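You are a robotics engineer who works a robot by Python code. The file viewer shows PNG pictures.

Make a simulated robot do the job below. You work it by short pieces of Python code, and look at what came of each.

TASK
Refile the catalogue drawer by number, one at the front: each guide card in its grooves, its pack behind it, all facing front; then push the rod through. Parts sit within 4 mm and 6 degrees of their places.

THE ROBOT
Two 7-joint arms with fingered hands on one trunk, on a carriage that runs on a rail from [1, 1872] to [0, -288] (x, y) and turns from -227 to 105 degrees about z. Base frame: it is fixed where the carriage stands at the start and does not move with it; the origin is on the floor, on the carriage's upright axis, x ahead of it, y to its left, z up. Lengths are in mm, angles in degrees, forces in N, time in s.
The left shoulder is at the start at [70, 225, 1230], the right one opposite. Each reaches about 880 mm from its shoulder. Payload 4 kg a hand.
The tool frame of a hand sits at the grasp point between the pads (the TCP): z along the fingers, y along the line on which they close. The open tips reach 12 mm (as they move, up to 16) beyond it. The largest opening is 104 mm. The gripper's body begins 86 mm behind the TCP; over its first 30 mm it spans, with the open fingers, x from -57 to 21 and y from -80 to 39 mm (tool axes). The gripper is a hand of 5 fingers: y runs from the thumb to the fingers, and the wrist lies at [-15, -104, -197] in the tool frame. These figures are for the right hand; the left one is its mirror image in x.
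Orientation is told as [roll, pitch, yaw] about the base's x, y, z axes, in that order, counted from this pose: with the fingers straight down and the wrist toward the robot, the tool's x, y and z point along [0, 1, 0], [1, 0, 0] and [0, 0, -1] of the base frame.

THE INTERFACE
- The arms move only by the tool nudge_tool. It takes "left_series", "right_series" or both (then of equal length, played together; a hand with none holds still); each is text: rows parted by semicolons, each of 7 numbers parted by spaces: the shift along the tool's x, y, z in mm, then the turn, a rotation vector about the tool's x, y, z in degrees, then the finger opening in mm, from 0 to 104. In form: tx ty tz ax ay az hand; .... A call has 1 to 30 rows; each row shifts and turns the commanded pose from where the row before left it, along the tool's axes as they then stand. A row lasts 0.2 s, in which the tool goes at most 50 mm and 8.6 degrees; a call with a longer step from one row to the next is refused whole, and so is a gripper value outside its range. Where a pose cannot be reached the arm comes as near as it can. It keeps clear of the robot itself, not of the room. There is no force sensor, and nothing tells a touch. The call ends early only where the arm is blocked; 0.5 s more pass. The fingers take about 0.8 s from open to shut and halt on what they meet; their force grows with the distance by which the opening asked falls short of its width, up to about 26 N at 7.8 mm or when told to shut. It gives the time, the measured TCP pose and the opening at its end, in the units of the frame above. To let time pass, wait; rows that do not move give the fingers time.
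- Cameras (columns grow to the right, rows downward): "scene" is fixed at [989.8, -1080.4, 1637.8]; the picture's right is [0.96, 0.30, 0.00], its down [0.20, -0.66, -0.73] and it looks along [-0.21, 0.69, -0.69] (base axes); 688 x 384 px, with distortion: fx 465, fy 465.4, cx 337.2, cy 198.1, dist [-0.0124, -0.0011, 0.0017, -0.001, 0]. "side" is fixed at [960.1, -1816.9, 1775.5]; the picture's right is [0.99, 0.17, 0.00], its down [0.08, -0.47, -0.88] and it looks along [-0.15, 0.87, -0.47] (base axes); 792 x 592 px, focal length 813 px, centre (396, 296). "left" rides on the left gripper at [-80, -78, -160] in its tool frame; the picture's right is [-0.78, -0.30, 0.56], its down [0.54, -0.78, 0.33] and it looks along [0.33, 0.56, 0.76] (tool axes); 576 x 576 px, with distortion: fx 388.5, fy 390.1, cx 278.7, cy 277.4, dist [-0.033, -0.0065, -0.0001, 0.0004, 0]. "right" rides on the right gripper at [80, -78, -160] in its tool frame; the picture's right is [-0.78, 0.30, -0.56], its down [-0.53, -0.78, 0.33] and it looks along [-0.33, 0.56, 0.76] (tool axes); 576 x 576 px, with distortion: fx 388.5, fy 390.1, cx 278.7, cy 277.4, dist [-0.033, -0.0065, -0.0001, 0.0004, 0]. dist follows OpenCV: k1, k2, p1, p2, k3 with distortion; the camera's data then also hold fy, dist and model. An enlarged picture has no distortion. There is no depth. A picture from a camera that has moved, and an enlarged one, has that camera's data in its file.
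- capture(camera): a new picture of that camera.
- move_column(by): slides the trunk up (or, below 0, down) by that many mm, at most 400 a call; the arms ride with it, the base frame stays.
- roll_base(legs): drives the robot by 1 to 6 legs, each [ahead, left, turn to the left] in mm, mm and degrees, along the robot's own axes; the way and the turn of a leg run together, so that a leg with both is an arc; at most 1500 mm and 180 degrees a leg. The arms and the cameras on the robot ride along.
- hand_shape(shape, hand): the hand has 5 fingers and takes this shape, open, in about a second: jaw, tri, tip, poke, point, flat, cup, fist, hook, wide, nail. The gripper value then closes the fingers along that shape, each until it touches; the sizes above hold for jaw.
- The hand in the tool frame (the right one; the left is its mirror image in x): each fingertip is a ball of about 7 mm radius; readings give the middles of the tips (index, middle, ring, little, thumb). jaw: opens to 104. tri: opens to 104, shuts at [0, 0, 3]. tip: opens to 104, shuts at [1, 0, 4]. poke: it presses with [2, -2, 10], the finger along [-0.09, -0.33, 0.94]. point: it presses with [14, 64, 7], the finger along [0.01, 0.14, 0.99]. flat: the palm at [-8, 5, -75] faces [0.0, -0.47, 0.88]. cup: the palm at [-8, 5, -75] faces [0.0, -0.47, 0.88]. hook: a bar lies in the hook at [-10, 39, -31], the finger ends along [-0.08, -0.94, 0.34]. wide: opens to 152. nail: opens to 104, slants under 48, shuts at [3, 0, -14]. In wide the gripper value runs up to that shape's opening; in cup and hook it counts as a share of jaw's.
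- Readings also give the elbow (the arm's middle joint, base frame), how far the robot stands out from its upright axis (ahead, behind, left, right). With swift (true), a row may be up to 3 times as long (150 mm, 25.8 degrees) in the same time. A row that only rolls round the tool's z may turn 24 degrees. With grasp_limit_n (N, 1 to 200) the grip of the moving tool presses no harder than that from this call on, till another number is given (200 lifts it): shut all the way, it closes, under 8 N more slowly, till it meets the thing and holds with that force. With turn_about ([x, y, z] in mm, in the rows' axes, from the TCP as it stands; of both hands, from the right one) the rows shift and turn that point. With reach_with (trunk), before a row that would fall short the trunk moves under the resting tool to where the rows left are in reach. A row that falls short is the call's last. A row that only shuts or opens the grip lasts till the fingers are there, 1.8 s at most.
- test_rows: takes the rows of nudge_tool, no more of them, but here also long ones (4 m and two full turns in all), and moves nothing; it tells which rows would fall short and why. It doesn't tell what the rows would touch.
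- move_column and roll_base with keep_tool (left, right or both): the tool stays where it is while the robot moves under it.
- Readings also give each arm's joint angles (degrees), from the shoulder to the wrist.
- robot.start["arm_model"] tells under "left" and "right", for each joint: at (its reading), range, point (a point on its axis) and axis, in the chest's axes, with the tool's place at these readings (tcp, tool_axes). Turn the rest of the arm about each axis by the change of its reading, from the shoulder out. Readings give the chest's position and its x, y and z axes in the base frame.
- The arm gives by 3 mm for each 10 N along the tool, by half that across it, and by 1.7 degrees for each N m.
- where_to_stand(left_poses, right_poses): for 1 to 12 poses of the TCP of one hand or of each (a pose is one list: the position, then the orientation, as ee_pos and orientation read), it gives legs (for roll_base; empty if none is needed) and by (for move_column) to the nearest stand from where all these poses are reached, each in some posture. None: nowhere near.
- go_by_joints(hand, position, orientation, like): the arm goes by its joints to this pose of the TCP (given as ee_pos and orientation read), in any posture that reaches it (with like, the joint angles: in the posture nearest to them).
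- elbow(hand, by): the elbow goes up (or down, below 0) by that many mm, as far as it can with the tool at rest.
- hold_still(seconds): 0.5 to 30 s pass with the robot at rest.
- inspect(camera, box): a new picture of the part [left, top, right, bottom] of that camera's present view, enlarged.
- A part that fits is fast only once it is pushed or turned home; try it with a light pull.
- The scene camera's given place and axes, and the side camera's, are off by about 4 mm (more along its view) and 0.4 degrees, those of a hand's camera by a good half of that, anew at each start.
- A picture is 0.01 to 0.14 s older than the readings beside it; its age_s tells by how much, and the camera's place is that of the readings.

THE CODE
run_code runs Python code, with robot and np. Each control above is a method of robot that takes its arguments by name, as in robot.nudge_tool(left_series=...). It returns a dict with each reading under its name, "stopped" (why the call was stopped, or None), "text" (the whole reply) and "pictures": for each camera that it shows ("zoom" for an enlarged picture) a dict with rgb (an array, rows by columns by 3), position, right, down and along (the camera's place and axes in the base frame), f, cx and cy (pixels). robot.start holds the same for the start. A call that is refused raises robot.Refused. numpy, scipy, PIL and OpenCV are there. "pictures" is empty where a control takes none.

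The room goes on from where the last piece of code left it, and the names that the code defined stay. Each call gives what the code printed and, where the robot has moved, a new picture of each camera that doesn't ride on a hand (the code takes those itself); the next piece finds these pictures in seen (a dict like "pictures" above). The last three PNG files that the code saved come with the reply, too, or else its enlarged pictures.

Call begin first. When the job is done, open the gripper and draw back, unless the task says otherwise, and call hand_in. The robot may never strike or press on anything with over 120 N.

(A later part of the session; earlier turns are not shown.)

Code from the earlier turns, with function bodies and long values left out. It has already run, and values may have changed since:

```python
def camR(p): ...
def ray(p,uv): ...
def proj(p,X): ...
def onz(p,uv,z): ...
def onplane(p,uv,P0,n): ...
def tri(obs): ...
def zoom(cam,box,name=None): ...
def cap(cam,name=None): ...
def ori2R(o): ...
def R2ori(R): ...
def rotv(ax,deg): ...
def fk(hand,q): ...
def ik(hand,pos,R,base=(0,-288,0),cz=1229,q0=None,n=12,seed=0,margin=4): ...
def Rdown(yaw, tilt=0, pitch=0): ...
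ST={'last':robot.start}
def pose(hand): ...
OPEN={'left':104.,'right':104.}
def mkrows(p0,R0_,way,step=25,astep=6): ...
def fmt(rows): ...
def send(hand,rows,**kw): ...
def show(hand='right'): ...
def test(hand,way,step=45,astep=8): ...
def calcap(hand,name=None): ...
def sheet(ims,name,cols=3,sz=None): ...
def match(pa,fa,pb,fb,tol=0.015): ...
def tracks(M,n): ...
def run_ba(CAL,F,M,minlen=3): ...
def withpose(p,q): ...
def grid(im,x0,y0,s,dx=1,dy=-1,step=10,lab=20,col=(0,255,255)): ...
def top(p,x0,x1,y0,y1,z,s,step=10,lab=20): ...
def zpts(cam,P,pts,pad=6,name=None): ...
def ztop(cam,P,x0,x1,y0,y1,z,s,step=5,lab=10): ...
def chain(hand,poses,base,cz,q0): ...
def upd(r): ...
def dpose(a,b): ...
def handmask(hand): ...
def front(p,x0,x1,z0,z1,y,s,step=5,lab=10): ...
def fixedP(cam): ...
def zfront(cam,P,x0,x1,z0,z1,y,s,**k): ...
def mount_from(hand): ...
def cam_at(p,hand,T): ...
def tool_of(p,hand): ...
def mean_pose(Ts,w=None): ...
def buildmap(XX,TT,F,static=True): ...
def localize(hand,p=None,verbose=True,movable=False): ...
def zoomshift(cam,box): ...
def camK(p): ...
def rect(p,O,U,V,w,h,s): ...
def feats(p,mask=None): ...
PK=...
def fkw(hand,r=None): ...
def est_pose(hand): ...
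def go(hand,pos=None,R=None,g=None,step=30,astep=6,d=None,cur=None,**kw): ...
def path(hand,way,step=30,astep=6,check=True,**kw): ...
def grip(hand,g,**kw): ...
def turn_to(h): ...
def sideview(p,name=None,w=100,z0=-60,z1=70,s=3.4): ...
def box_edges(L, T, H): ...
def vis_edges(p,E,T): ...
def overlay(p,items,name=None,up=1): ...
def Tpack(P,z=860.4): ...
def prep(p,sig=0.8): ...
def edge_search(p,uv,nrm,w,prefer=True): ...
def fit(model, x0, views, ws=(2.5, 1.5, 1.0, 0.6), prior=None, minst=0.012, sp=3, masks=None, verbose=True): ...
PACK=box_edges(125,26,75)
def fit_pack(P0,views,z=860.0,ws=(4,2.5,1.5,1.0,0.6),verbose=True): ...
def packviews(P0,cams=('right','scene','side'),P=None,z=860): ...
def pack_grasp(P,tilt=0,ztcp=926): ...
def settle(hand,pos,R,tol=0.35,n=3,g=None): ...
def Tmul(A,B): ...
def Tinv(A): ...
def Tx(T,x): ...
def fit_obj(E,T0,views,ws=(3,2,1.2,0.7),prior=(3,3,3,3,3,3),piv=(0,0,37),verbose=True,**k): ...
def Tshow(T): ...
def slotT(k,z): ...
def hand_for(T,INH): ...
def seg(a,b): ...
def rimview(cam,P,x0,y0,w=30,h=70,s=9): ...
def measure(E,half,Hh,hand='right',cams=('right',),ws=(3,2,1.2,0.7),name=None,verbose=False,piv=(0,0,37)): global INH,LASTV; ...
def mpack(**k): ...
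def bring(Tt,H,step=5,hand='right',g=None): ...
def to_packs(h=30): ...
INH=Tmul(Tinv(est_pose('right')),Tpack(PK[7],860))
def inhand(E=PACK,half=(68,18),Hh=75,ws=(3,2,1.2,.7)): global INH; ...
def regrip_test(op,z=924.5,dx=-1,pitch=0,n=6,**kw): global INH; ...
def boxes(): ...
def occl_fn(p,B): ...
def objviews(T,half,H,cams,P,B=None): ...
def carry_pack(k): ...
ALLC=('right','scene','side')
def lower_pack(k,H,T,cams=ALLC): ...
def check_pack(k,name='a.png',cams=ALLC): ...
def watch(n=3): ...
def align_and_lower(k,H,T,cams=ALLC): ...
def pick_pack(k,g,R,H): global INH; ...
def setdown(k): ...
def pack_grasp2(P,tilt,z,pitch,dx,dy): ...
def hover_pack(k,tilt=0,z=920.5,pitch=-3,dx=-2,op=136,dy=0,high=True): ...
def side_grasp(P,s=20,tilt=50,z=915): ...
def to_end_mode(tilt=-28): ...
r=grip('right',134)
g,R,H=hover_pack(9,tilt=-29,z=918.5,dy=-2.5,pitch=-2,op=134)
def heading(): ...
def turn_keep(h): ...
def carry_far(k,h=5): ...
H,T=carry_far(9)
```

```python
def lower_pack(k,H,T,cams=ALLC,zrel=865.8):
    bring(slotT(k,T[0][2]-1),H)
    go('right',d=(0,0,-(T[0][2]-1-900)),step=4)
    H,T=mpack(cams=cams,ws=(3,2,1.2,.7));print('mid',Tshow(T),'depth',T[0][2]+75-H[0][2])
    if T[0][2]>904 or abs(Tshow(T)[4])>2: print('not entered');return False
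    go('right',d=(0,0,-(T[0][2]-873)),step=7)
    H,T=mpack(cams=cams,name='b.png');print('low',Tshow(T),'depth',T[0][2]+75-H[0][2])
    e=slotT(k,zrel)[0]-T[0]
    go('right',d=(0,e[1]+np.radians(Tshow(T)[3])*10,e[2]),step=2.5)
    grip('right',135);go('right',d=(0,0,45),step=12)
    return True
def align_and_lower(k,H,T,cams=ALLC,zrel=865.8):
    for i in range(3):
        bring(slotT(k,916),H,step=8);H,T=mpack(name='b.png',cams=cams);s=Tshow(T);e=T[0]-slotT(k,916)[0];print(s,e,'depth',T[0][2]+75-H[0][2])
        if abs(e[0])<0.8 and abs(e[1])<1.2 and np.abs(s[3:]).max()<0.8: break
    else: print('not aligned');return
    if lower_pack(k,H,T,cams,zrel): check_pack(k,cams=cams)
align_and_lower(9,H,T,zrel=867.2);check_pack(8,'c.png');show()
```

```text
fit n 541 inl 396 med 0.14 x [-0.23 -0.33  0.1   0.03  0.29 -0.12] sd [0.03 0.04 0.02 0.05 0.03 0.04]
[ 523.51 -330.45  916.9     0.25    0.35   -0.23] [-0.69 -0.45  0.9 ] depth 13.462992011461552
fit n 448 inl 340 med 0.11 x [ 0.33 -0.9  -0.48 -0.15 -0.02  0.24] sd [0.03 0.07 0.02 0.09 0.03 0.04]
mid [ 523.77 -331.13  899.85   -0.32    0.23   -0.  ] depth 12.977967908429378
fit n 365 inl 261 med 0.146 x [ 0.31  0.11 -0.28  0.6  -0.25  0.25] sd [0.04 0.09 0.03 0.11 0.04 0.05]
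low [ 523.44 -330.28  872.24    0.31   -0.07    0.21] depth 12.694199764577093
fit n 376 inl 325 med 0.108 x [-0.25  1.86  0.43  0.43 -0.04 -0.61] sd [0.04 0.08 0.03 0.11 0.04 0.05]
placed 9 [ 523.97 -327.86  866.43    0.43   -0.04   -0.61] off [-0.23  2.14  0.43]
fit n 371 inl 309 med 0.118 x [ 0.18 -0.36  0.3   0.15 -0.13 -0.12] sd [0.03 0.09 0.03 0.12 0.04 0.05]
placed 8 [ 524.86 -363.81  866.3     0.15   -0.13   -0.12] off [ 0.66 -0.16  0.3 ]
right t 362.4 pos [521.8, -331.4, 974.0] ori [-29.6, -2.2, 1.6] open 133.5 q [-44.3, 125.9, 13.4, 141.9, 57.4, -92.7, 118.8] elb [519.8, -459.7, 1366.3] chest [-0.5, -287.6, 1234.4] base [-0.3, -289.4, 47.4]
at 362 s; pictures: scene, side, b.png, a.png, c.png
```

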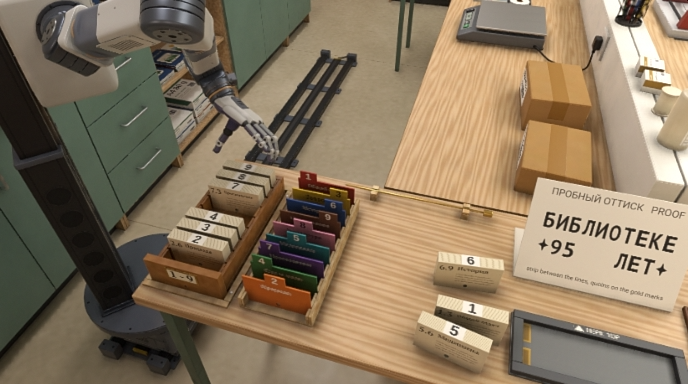

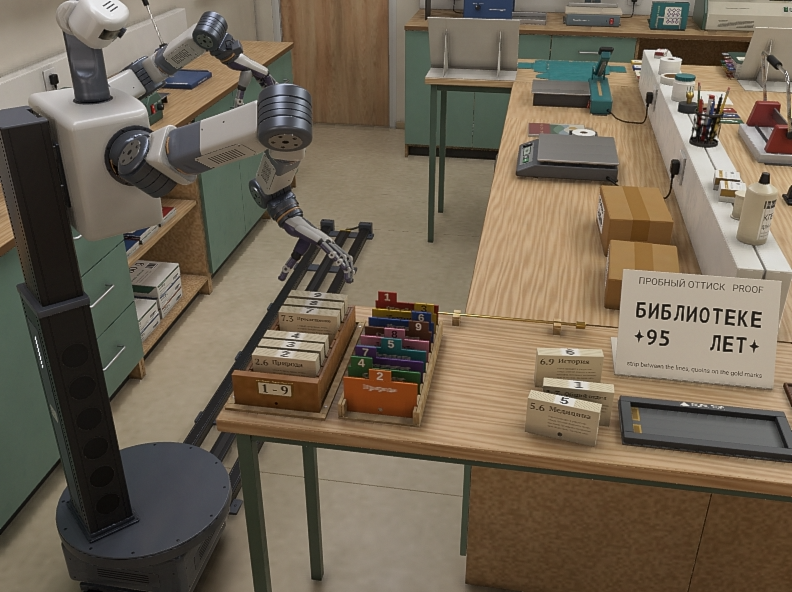

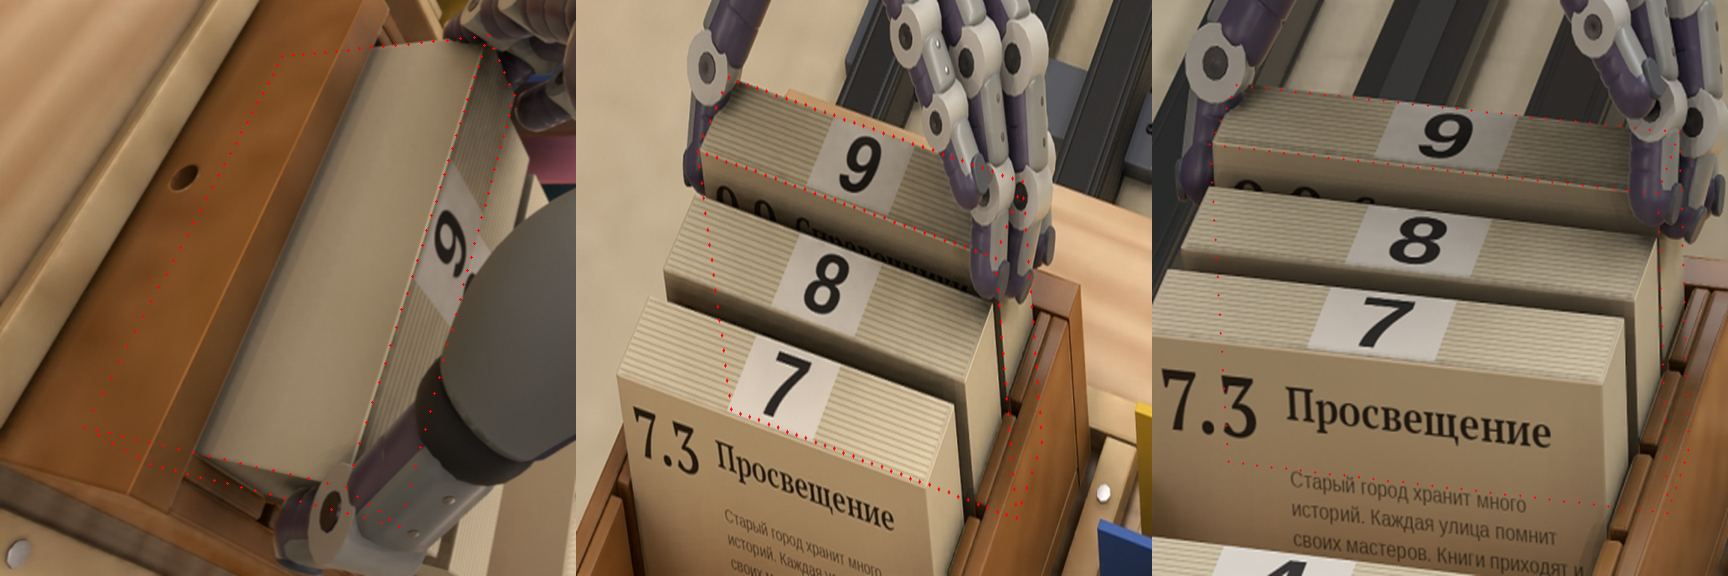

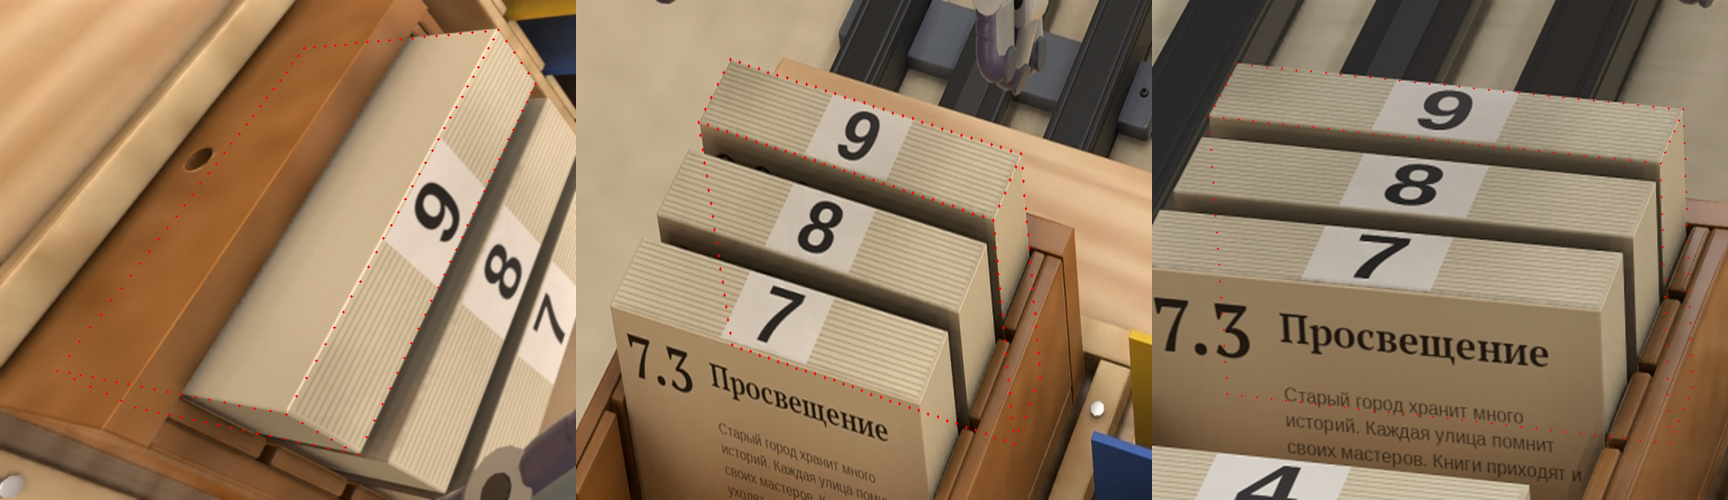

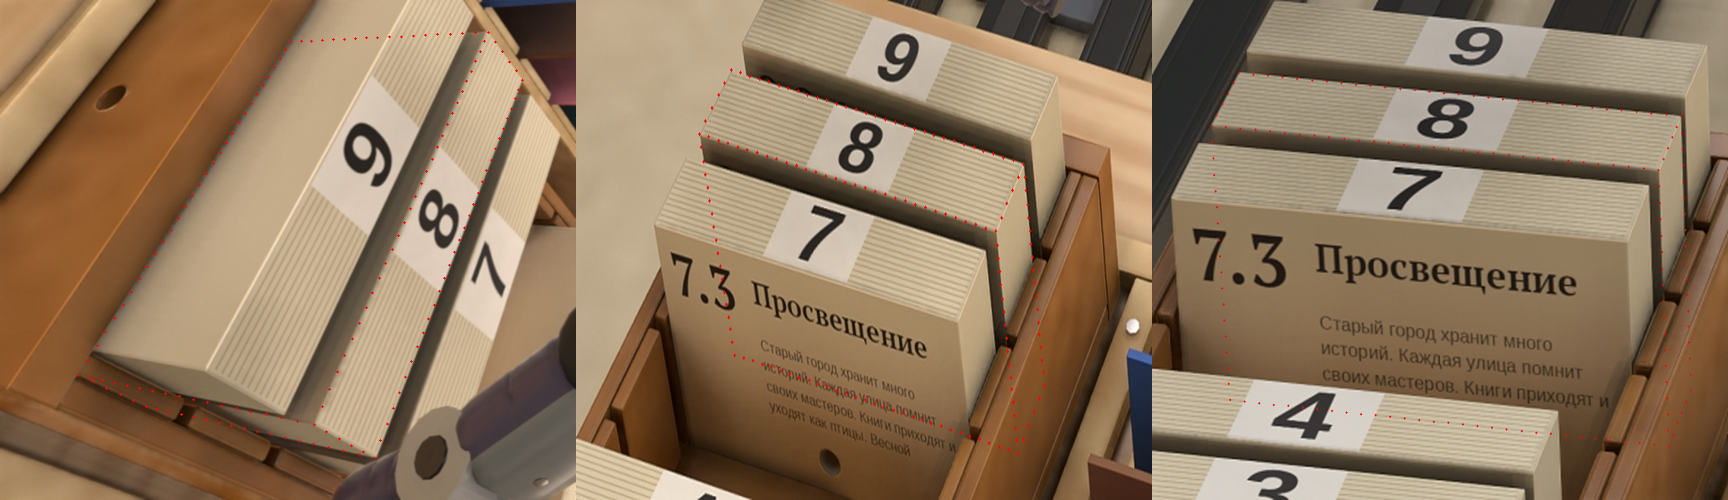

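```python
def to_side_mode():
    p,R=est_pose('right')
    path('right',[((p[0]+30,p[1],1030),R,OPEN['right'],25),((700,-450,1120),Rdown(-10,-10),OPEN['right'],35)])
    upd(robot.hand_shape(shape='jaw',hand='right'));grip('right',42);turn_to(59.7);show()
    r=upd(robot.go_by_joints(hand='right',position=[900,-400,1130],orientation=[float(v) for v in R2ori(Rdown(-82,52))],like=[38.4,96.8,-54.3,81.4,35.1,-75.2,163.4]));print(r['stopped']);show()
to_side_mode()
k=6;g,R=side_grasp(PK[k],26,52);ax=rotv([0,0,1],PK[k][2])@[1,0,0]
print(test('right',[(g-ax*60+[0,0,70],R,42),(g-ax*55+[0,0,10],R,42),(g,R,42)]))
```

```text
right t 368.8 pos [719.6, -300.3, 1119.8] ori [-10.0, -0.2, 2.2] open 41.5 q [26.6, 123.9, -37.7, 113.4, 75.7, -65.4, 69.9] elb [446.1, -541.8, 1399.3] chest [0.4, -288.6, 1233.5] base [1.0, -290.1, 59.7]
None
right t 371.2 pos [900.5, -400.2, 1129.3] ori [52.2, 0.1, -82.1] open 41.5 q [40.2, 104.9, -52.1, 90.4, 39.7, -79.3, 161.6] elb [499.6, -540.2, 1294.9] chest [-0.6, -287.8, 1231.8] base [1.0, -290.1, 59.7]
every row is in reach
right fingertips at the last pose, as now bent (base frame): [[1031.0, -488.0, 918.0], [1020.0, -489.0, 905.0], [1008.0, -492.0, 894.0], [989.0, -495.0, 890.0], [1019.0, -432.0, 914.0]]
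at 371 s; pictures: scene, side
```

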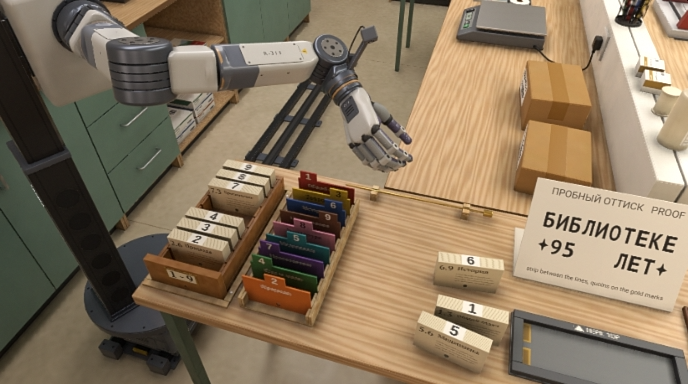

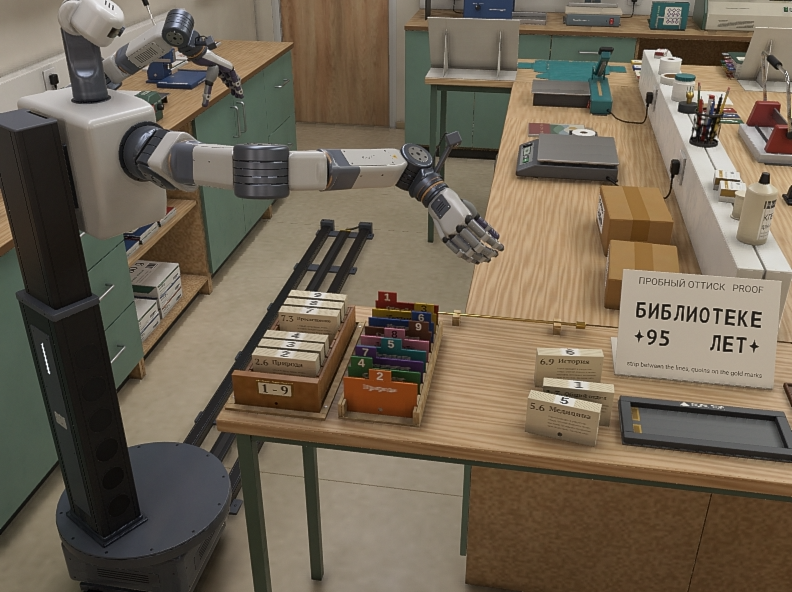

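```python
def side_approach(k,s,tilt,op=42,z=915):
    g,R=side_grasp(PK[k],s,tilt,z);ax=rotv([0,0,1],PK[k][2])@[1,0,0]
    path('right',[(g-ax*60+[0,0,80],R,op,30),(g-ax*55+[0,0,10],R,op,15)])
    settle('right',g-ax*55+[0,0,10],R,n=1);path('right',[(g,R,op,10)]);show()
    return g,R,ax
def side_drag(k,way,lift=2):
    r=grip('right',0);print(r['right_opening'],r['right_fingertips'])
    H=est_pose('right');I=Tmul(Tinv(H),Tpack(PK[k],860));W=[(H[0]+[0,0,lift],H[1],0,5)]
    for x,y,a in way:
        Hn=hand_for(Tpack((x,y,a),860+lift),I);W.append((Hn[0],Hn[1],0,10))
    W.append((Hn[0]-[0,0,lift-0.5],Hn[1],0,5))
    path('right',W,astep=2);show()
    grip('right',44);p,R=est_pose('right')
    path('right',[(p+[-3,0,60],R,44,15),(p+[0,0,120],R,44,25)])
    V=packviews(way[-1],('scene','side'));x=fit_pack(way[-1],V,ws=(6,5,4,3,2,1,.6))
    sheet([overlay(v,[(PACK,Tpack(x,860),(255,0,0,255))]) for v in V],'a.png',2,(688,450));PK[k]=tuple(x)
g,R,ax=side_approach(6,26,52)
side_drag(6,[(976,-430,7)])
```

```text
right t 376.4 pos [1021.2, -460.0, 916.2] ori [52.0, -0.1, -82.7] open 41.5 q [35.0, 69.5, -44.3, 29.3, 21.8, -45.9, 152.0] elb [543.9, -423.9, 1124.2] chest [0.3, -289.2, 1225.9] base [1.0, -290.1, 59.7]
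18.7 [[7.6, 16.5, 4.3], [-10.0, 15.4, 3.2], [-27.5, 14.9, 0.7], [-42.4, 12.8, -12.5], [1.4, -17.9, 3.8]]
right t 380.5 pos [940.5, -435.1, 915.8] ori [52.0, -0.2, -82.8] open 17.5 q [-14.4, 81.1, -10.9, 67.6, 22.7, -63.5, 172.0] elb [520.9, -507.8, 1168.9] chest [-0.7, -286.6, 1228.6] base [1.0, -290.1, 59.7]
fit n 398 inl 268 med 0.179 x [ 975.65 -427.86    4.12] sd [0.03 0.04 0.06]
at 384 s; pictures: scene, side, a.png
```

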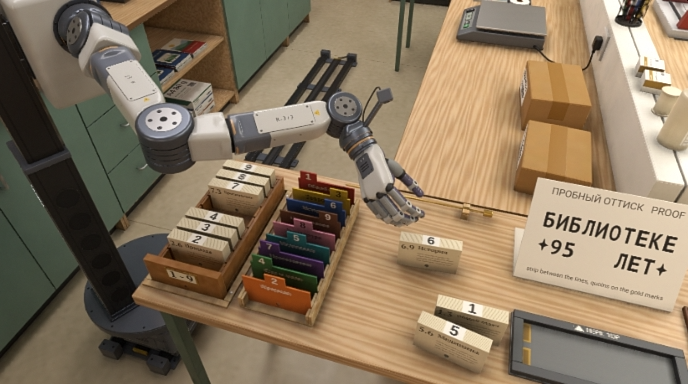

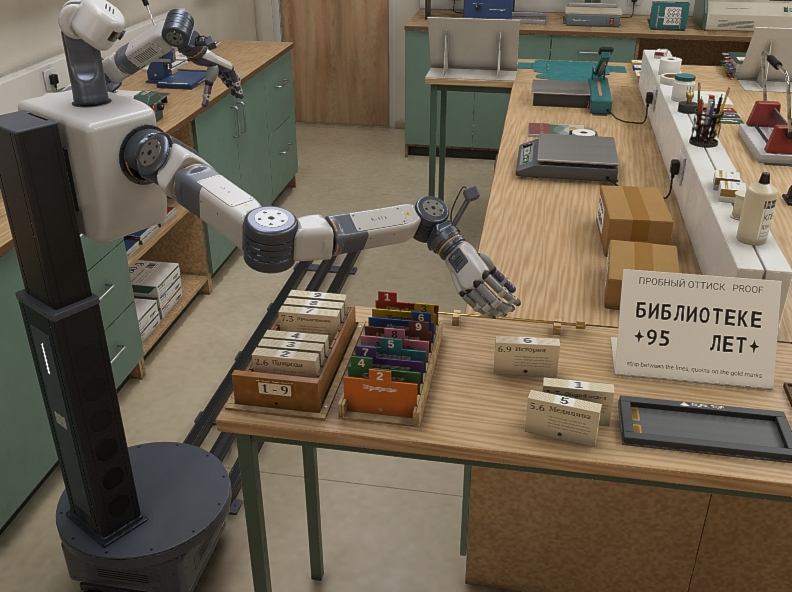

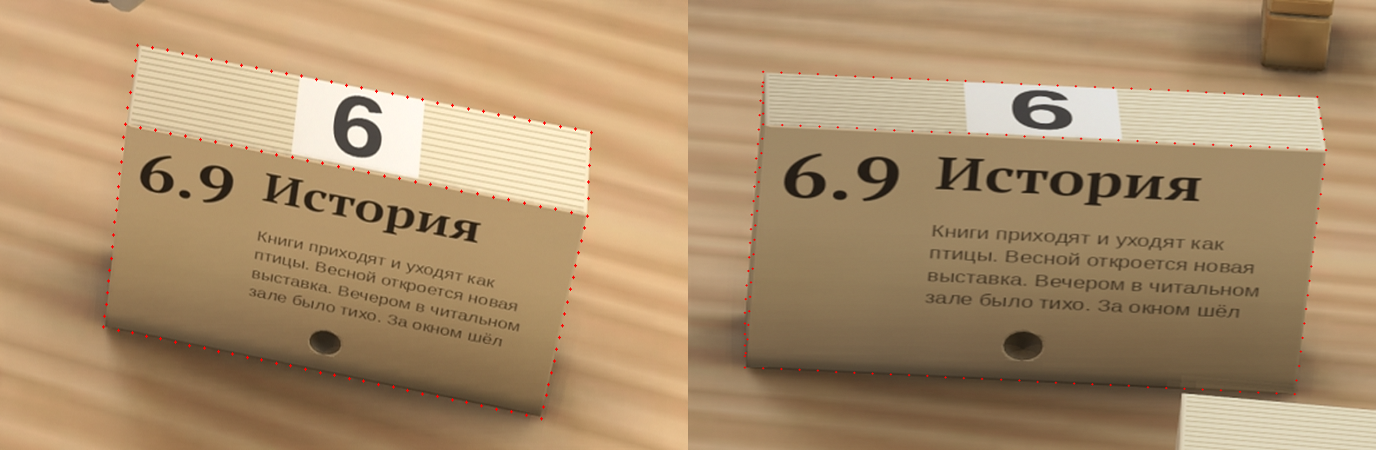

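```python
def to_end_mode(tilt=-28):
    p,R=est_pose('right')
    path('right',[((p[0]-20,p[1],1110),R,44)],step=35)
    r=upd(robot.go_by_joints(hand='right',position=[880,-400,1110],orientation=[float(v) for v in R2ori(Rdown(0,tilt))],like=[52,95,-56,68,60,-65,40]));print(r['stopped'])
    upd(robot.hand_shape(shape='wide',hand='right'));grip('right',145);grip('right',134);show()
to_end_mode(-15)
g,R,H=hover_pack(6,tilt=-15,z=919.5,dy=-1.3,pitch=-2.5,op=134)
ok=pick_pack(6,g,R,H);print(ok);show()
```

```text
None
right t 391.7 pos [880.4, -399.9, 1109.7] ori [-14.8, 0.0, 0.2] open 135.1 q [54.7, 99.6, -49.0, 73.8, 60.9, -74.6, 33.4] elb [506.9, -533.4, 1262.6] chest [-0.6, -287.9, 1226.1] base [1.0, -290.1, 59.7]
fit n 222 inl 140 med 0.122 x [ 976.32 -427.37    4.34] sd [0.03 0.04 0.05]
was [ 975.65 -427.86    4.12]
at [ 975.19 -426.55  920.44] [ 974.28 -426.99  919.5 ]
124.1 [[6.1, 69.9, -4.0], [-10.8, 69.1, -1.8], [-27.7, 63.0, -2.2], [-42.6, 59.9, -20.5], [0.7, -66.4, -3.3]]
[ 976.24 -429.77  865.68   -2.74    0.62    3.85] depth 11.59 120.5
[ 976.07 -429.87  865.77   -2.78    0.7     3.85] depth 11.63 120.5
[ 976.08 -429.89  865.77   -2.78    0.69    3.86] depth 11.63 120.5
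tips in pack frame [[68.3, 9.4, -5.9], [66.2, -7.5, -4.5], [62.3, -24.6, -1.0], [57.3, -36.0, 22.1], [-67.5, 1.8, -13.5]]
True
right t 400.5 pos [975.9, -426.2, 928.5] ori [-14.7, -2.4, 4.6] open 120.5 q [42.8, 78.0, -47.9, 34.2, 64.4, -44.1, 15.3] elb [548.0, -446.0, 1171.5] chest [-0.1, -288.9, 1228.2] base [1.0, -290.1, 59.7]
at 400 s; pictures: scene, side, a.png, c.png
```

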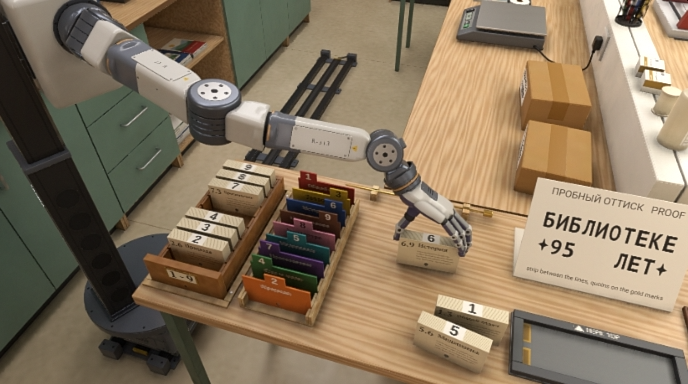

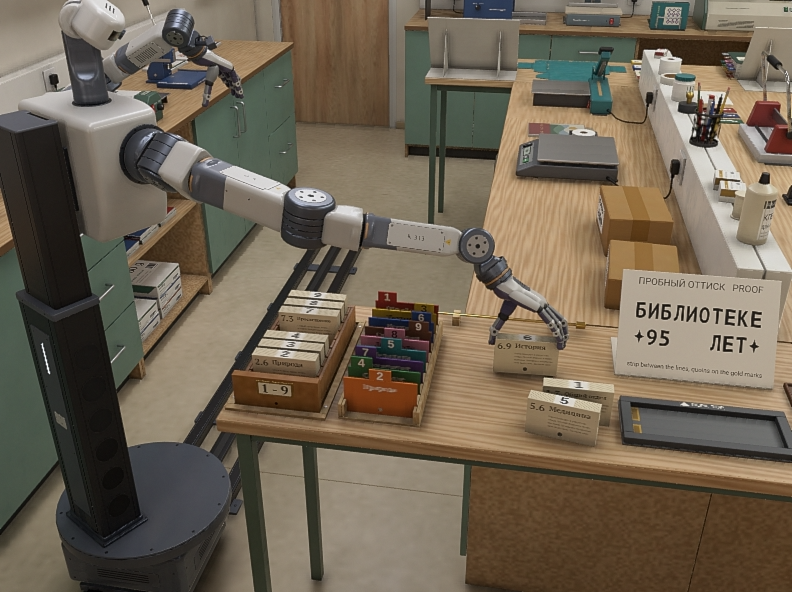

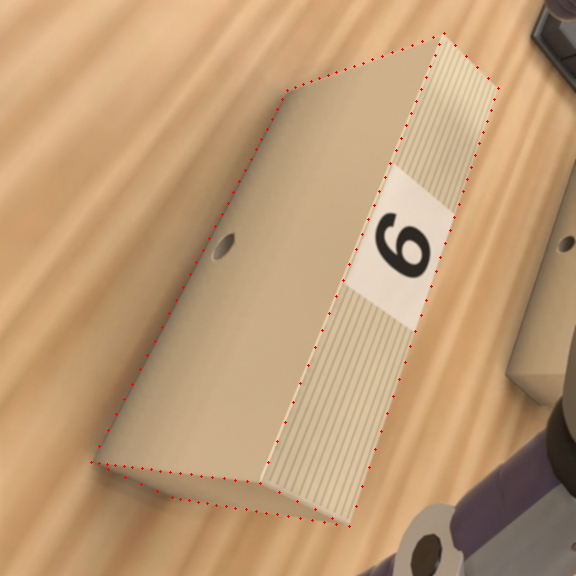

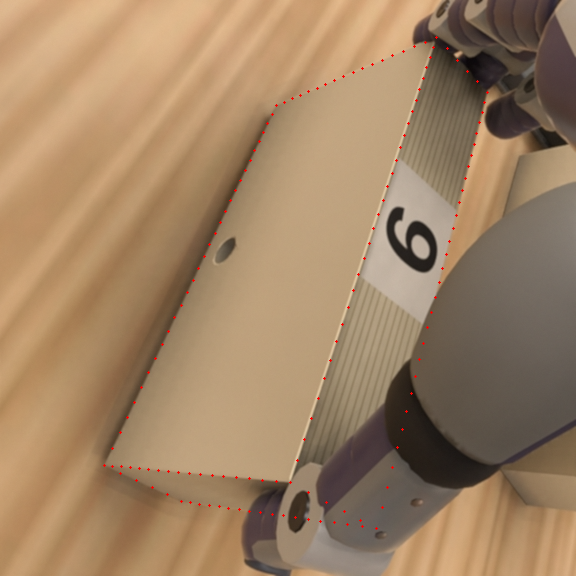

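```python
def carry_far(k):
    T,H,V=inhand()
    A=hand_for((np.array([T[0][0],T[0][1],980]),T[1]),INH)
    path('right',[(A[0],A[1],0,20)])
    for xx,hh in((760,38),(690,14)):
        Hm=hand_for((np.array([xx,-300,980.]),rotv([0,0,1],15)),INH)
        path('right',[(Hm[0],Hm[1],0,35)]);turn_to(hh);show()
    Hh=hand_for(slotT(k,980),INH);Hl=hand_for(slotT(k,948),INH)
    tx=test('right',[(Hh[0],Hh[1],0),(hand_for(slotT(k,866),INH)[0],Hh[1],0)]);print(tx[:200]);assert tx.startswith('every')
    path('right',[(Hh[0],Hh[1],0,35),(Hl[0],Hl[1],0,15)]);show()
    H,T=mpack(name='a.png');print(Tshow(T),'depth',T[0][2]+75-H[0][2]);return H,T
H,T=carry_far(6);align_and_lower(6,H,T)
```

```text
right t 405.9 pos [699.1, -577.4, 1042.4] ori [-12.0, -3.3, -6.2] open 120.4 q [47.6, 111.5, -60.0, 110.2, 58.1, -59.4, 58.8] elb [333.2, -719.5, 1307.5] chest [-0.3, -286.8, 1228.2] base [-2.1, -286.0, 38.2]
right t 409.8 pos [624.9, -577.7, 1042.6] ori [-11.8, -3.1, -8.4] open 120.1 q [54.7, 71.1, -47.2, 113.8, 43.8, -89.3, 52.5] elb [306.4, -770.6, 1164.3] chest [-0.2, -286.6, 1227.7] base [2.8, -284.2, 14.0]
every row is in reach
right fingertips at the last pose, as now bent (base frame): [[591.0, -424.0, 935.0], [589.0, -441.0, 937.0], [585.0, -457.0, 940.0], [581.0, -468.0, 963.0], [455.0, -430.0, 929.
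right t 412.8 pos [522.2, -430.6, 1011.7] ori [-11.9, -3.3, 0.6] open 120.8 q [54.3, 55.4, -55.0, 133.4, 34.9, -107.3, 66.7] elb [356.2, -711.2, 1114.9] chest [0.5, -288.0, 1225.5] base [2.8, -284.2, 13.9]
fit n 195 inl 174 med 0.051 x [-0.88  1.28  0.71  0.68  0.44 -0.51] sd [0.05 0.08 0.13 0.06 0.06 0.05]
[ 522.9  -429.53  948.61    0.68    0.43   -0.58] depth 12.253421903998856
fit n 559 inl 444 med 0.108 x [-0.06 -0.26  0.04  0.03  0.18  0.07] sd [0.03 0.04 0.03 0.05 0.03 0.03]
[ 523.75 -430.69  915.7     0.2     0.09   -0.01] [-0.45  0.86 -0.3 ] depth 12.289472990337686
fit n 507 inl 392 med 0.095 x [-0.26 -0.01  0.12 -0.16 -0.01  0.12] sd [0.03 0.03 0.03 0.05 0.03 0.03]
mid [ 524.5  -432.67  900.49   -0.35   -0.1     0.12] depth 12.40732782896032
fit n 363 inl 233 med 0.176 x [ 0.79 -0.42 -0.21 -1.   -0.37  0.55] sd [0.04 0.07 0.03 0.1  0.05 0.05]
low [ 523.88 -433.16  871.93   -1.32   -0.4     0.68] depth 12.202956759171684
fit n 400 inl 319 med 0.121 x [ 0.47  1.12  0.18  0.82  0.06 -0.61] sd [0.04 0.07 0.03 0.11 0.04 0.04]
placed 6 [ 524.63 -429.9   866.18    0.82    0.06   -0.61] off [0.43 1.65 0.18]
at 420 s; pictures: scene, side, b.png, a.png
```

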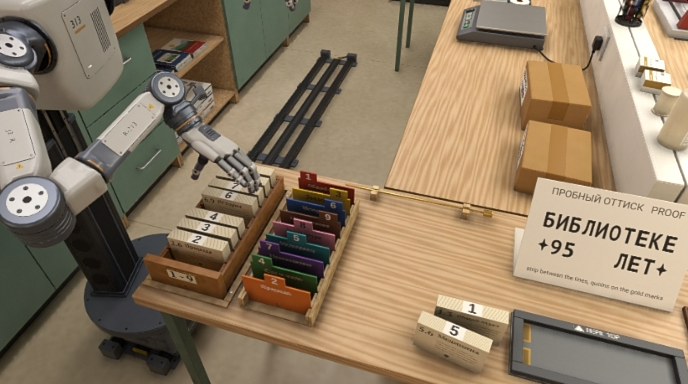

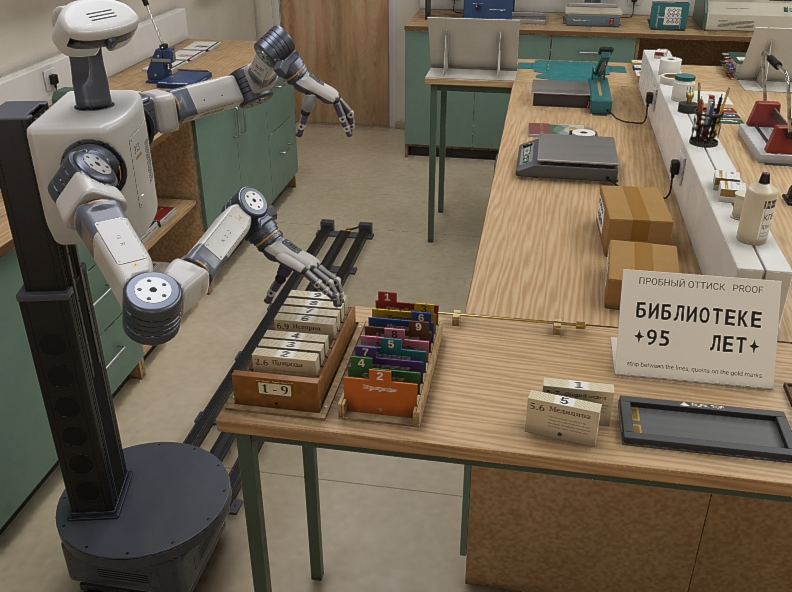

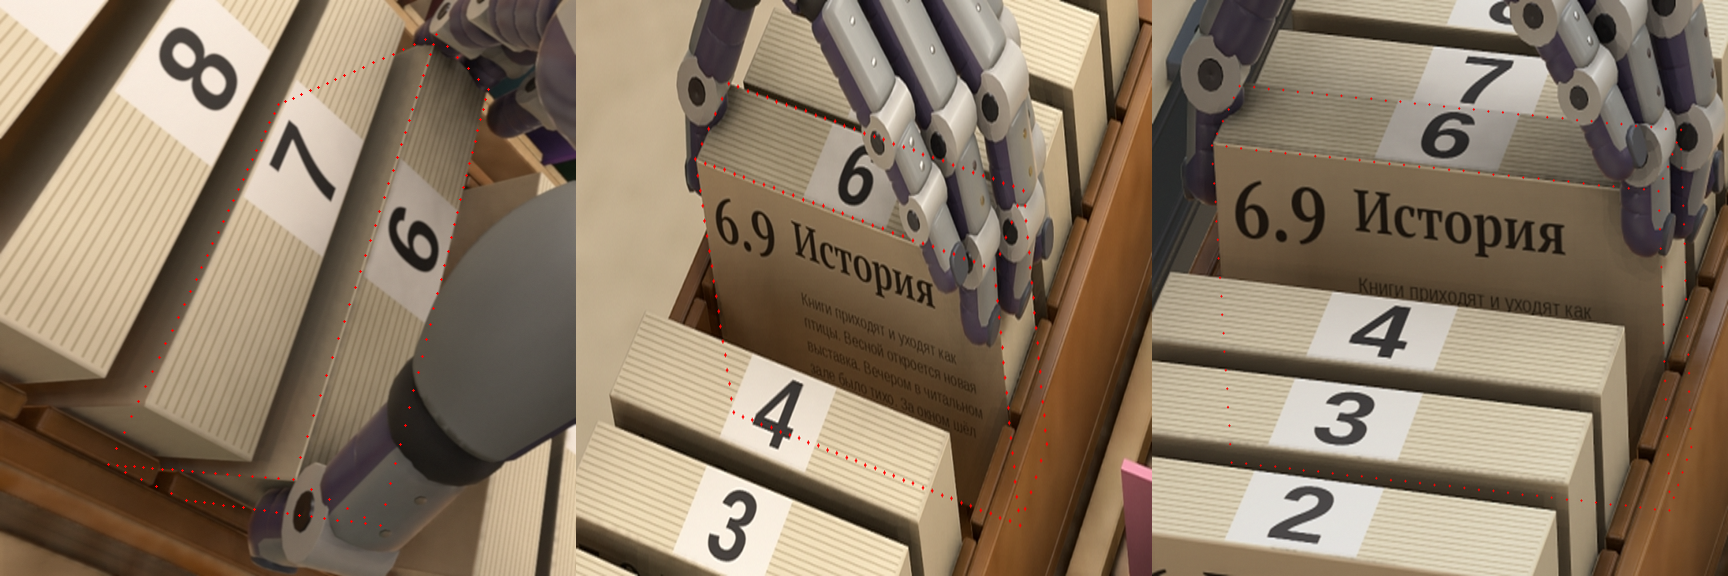

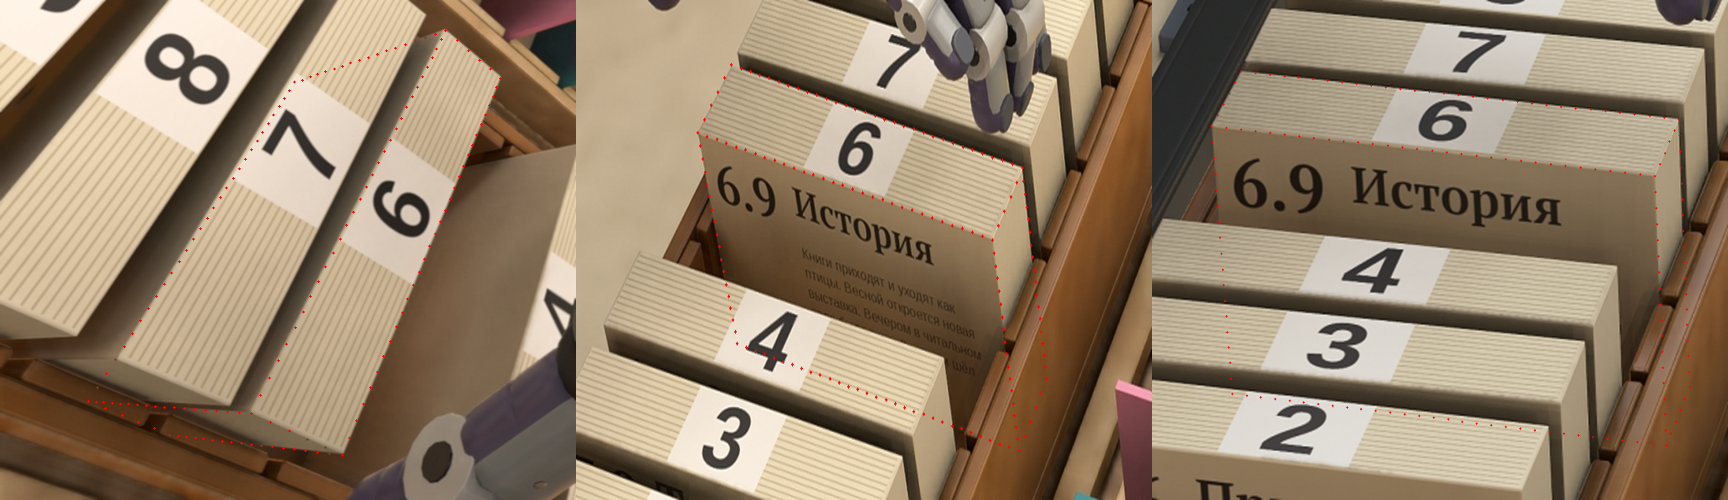

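```python
to_side_mode()
r=upd(robot.move_column(by=float(1150-ST['last']['chest position'][2])));show()
for k in (5,1):
    V=packviews(PK[k],('scene','side'));print(fit_pack(PK[k],V,ws=(2,1,.6)),np.array(PK[k]))
k=5;g,R=side_grasp(PK[k],17,55);ax=rotv([0,0,1],PK[k][2])@[1,0,0]
print(test('right',[(g-ax*60+[0,0,80],R,34),(g-ax*55+[0,0,10],R,34),(g,R,34)]))
```

```text
right t 427.4 pos [603.8, 100.3, 1117.9] ori [-10.2, 0.1, 35.7] open 41.8 q [75.1, 41.8, -51.4, 90.4, 38.8, -105.4, 47.4] elb [545.5, -228.6, 1170.0] chest [-1.9, -287.6, 1225.3] base [3.0, -286.8, 59.7]
None
right t 430.3 pos [901.0, -399.0, 1130.6] ori [52.2, 0.2, -82.0] open 41.8 q [48.5, 103.8, -56.0, 90.5, 38.0, -81.8, 158.2] elb [498.6, -545.4, 1272.8] chest [0.4, -287.9, 1222.5] base [3.0, -286.8, 59.7]
right t 431.7 pos [899.6, -399.6, 1058.4] ori [52.2, -0.1, -82.0] open 41.8 q [48.8, 103.6, -56.5, 90.6, 37.7, -81.9, 158.2] elb [498.2, -546.2, 1202.6] chest [0.4, -288.7, 1153.5] base [3.0, -286.8, 59.7]
fit n 410 inl 331 med 0.124 x [1046.43 -619.67  -10.39] sd [0.03 0.03 0.04]
[1046.43 -619.67  -10.39] [1046.61 -619.77  -10.44]
fit n 319 inl 200 med 0.125 x [1071.31 -566.07   -0.41] sd [0.03 0.03 0.05]
[1071.31 -566.07   -0.41] [1071.66 -565.97   -0.2 ]
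every row is in reach
right fingertips at the last pose, as now bent (base frame): [[1003.0, -641.0, 916.0], [994.0, -639.0, 902.0], [981.0, -638.0, 892.0], [962.0, -636.0, 885.0], [1009.0, -584.0, 912.0]]
at 432 s; pictures: scene, side, 844_zoom.png, 845_zoom.png, 846_zoom.png
```

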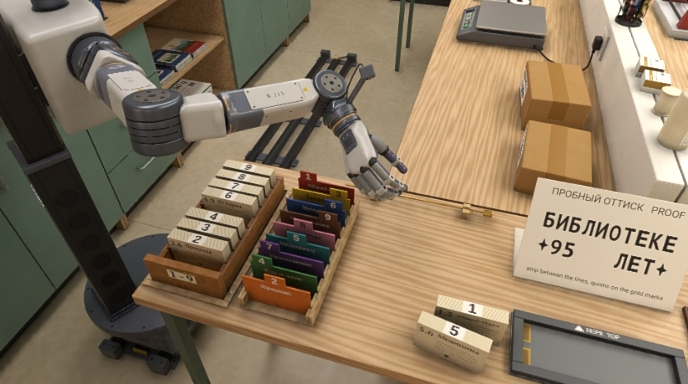

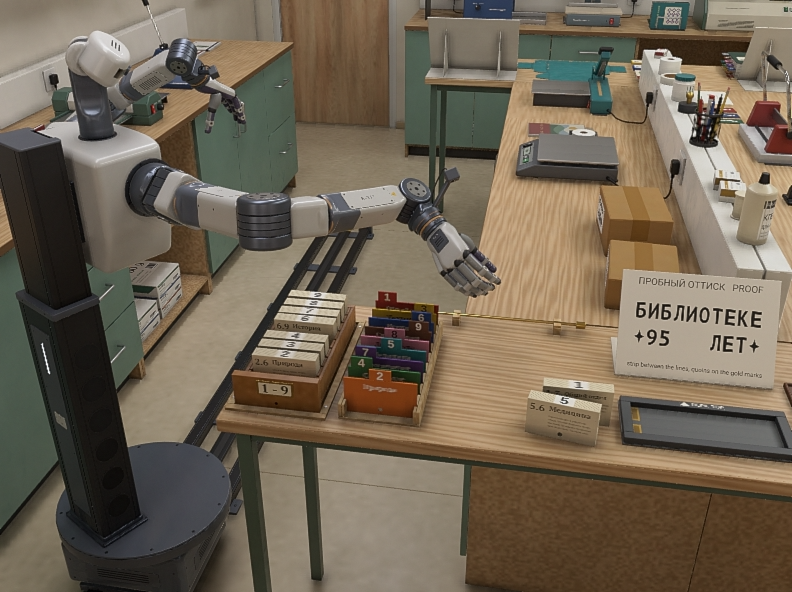

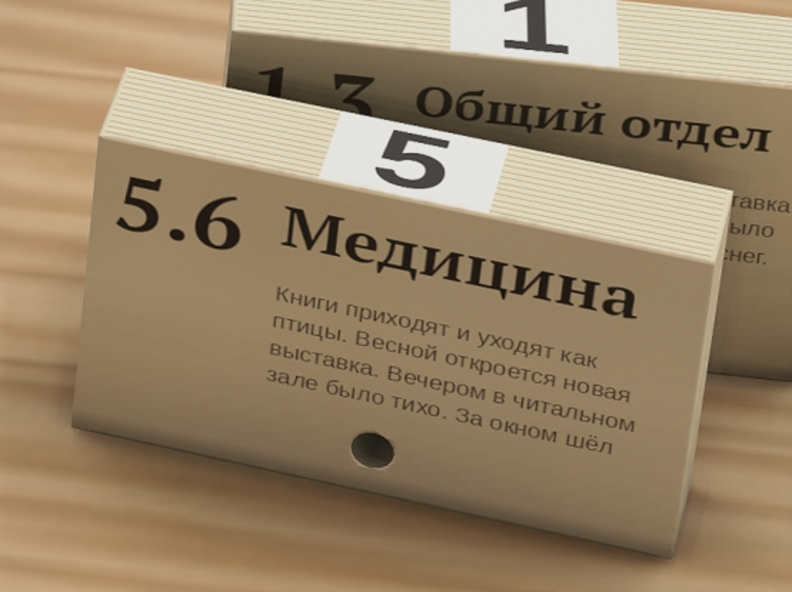

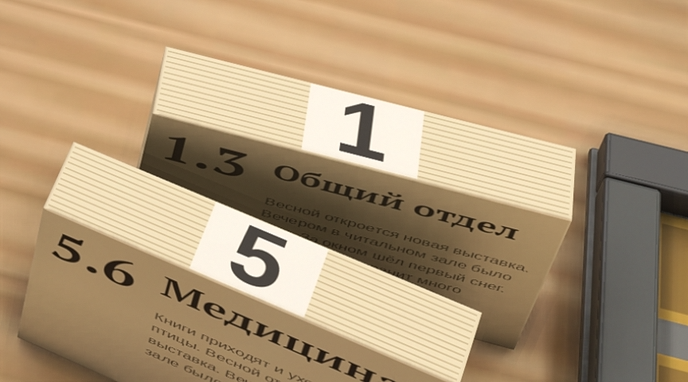

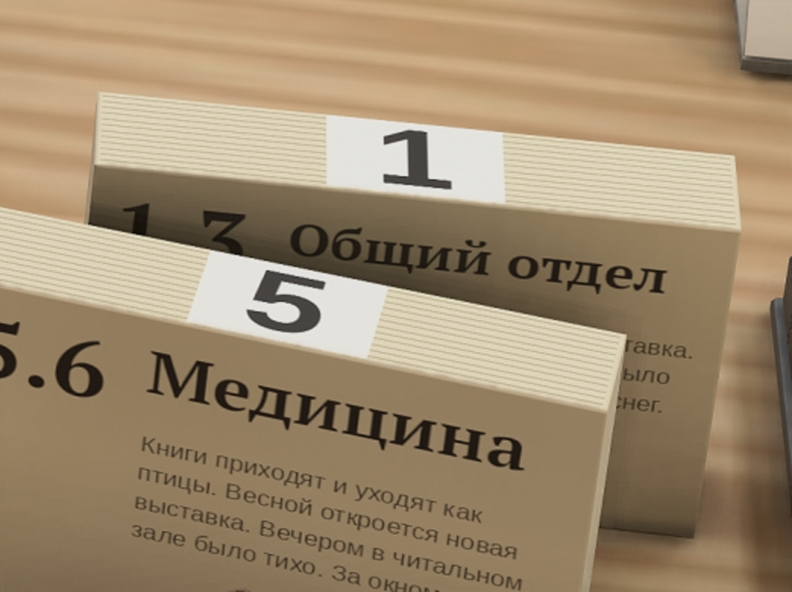

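```python
g,R=side_grasp(PK[5],16,55)
path('right',[(g-ax*50+[0,0,90],R,34,30),(g-ax*45+[0,0,8],R,34,15)]);show()
path('right',[(g-ax*25,R,34,8)]);print(settle('right',g-ax*25,R,n=2))
r=ST['last'];H=est_pose('right');T=Tpack(PK[5],860);print([((H[0]+H[1]@f-T[0])@T[1]).round(1).tolist() for f in np.array(r['right_fingertips'])])
path('right',[(g,R,34,5)]);show()
r=ST['last'];H=est_pose('right');print([((H[0]+H[1]@f-T[0])@T[1]).round(1).tolist() for f in np.array(r['right_fingertips'])])
zoom('right',[150,220,400,470],'a.png');zoom('scene',[340,230,530,380],'b.png');
```

```text
right t 435.0 pos [955.3, -603.4, 922.4] ori [55.1, 0.0, -100.3] open 33.3 q [44.1, 95.3, -80.9, 54.6, 43.3, -58.1, 173.0] elb [518.9, -517.3, 1157.7] chest [-0.2, -288.0, 1146.2] base [3.0, -286.8, 59.7]
[-0.   -0.04  0.05  0.05  0.04 -0.09]
[[-64.7, -24.6, 56.7], [-74.9, -23.3, 43.1], [-87.2, -24.9, 32.9], [-105.8, -27.3, 26.0], [-68.8, 24.7, 52.9]]
right t 438.4 pos [1000.5, -609.3, 913.9] ori [54.8, 0.2, -100.4] open 33.3 q [48.2, 81.6, -76.6, 26.9, 44.7, -50.4, 157.4] elb [544.6, -462.2, 1106.3] chest [-0.1, -287.9, 1146.2] base [3.0, -286.8, 59.7]
[[-40.0, -23.9, 55.6], [-50.2, -22.5, 42.0], [-62.6, -24.1, 31.9], [-81.3, -26.5, 25.1], [-44.0, 25.5, 51.9]]
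at 438 s; pictures: scene, side, a.png, b.png
```

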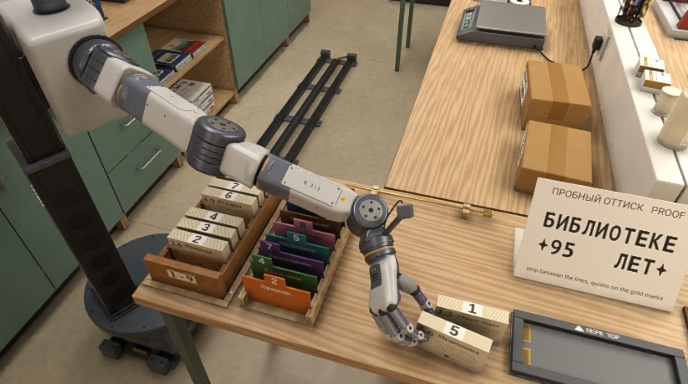

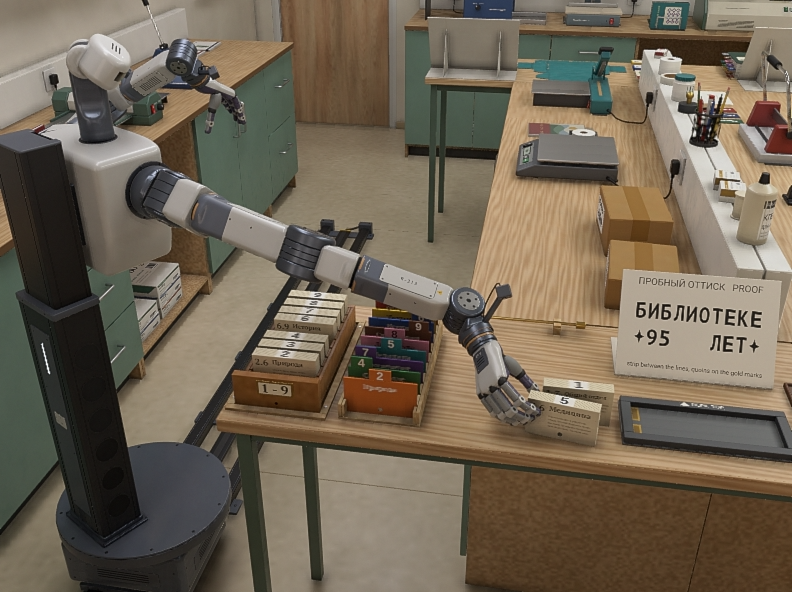

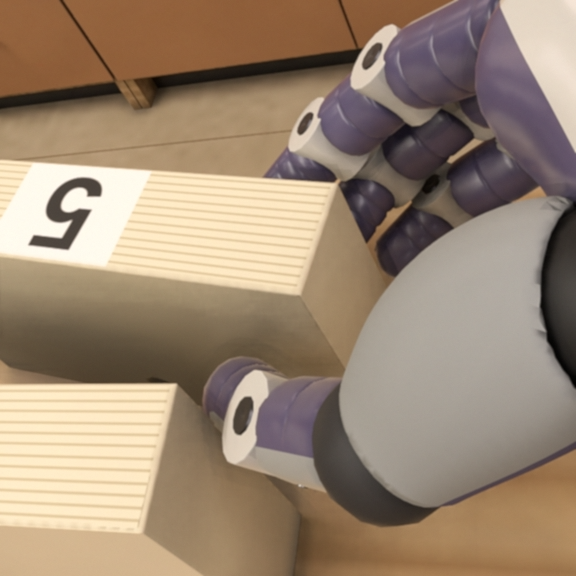

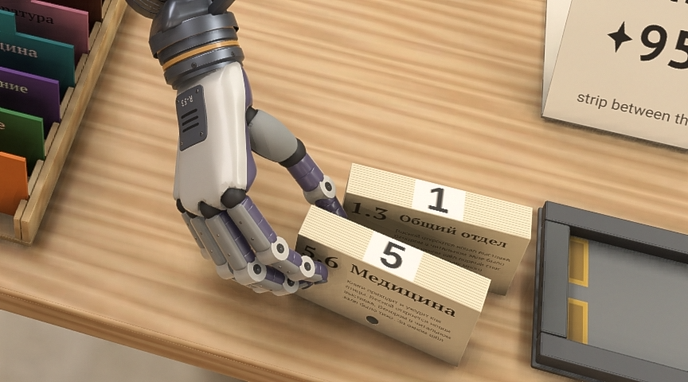

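```python
c=np.array(PK[5][:2])-ax[:2]*62
side_drag(5,[(c[0],c[1],PK[5][2])],lift=1)
V=packviews(PK[1],('scene','side'));print(fit_pack(PK[1],V,ws=(3,2,1,.6)),np.array(PK[1]))
g,R=side_grasp(PK[5],40,38);ax=rotv([0,0,1],PK[5][2])@[1,0,0]
print(g,test('right',[(g+[0,0,80],R,38),(g,R,38),(g-ax*70,R,38)]))
```

```text
18.4 [[5.1, 18.1, 3.8], [-11.3, 16.7, 3.9], [-27.8, 16.4, -0.1], [-42.5, 13.9, -12.0], [1.8, -16.0, 3.3]]
right t 442.1 pos [941.4, -601.1, 916.5] ori [54.8, 0.1, -100.5] open 18.0 q [61.6, 98.9, -93.3, 61.4, 39.5, -62.7, 172.5] elb [503.8, -537.8, 1146.5] chest [0.8, -287.6, 1131.0] base [3.0, -286.8, 59.7]
fit n 442 inl 352 med 0.11 x [ 987.18 -607.6   -11.67] sd [0.02 0.03 0.04]
fit n 340 inl 232 med 0.116 x [1071.3  -566.13   -0.43] sd [0.03 0.03 0.05]
[1071.3  -566.13   -0.43] [1071.66 -565.97   -0.2 ]
[ 965.15 -603.05  915.  ] every row is in reach
right fingertips at the last pose, as now bent (base frame): [[899.0, -618.0, 916.0], [886.0, -615.0, 906.0], [872.0, -613.0, 898.0], [852.0, -611.0, 899.0], [906.0, -559.0, 913.0]]
at 446 s; pictures: scene, side, a.png
```

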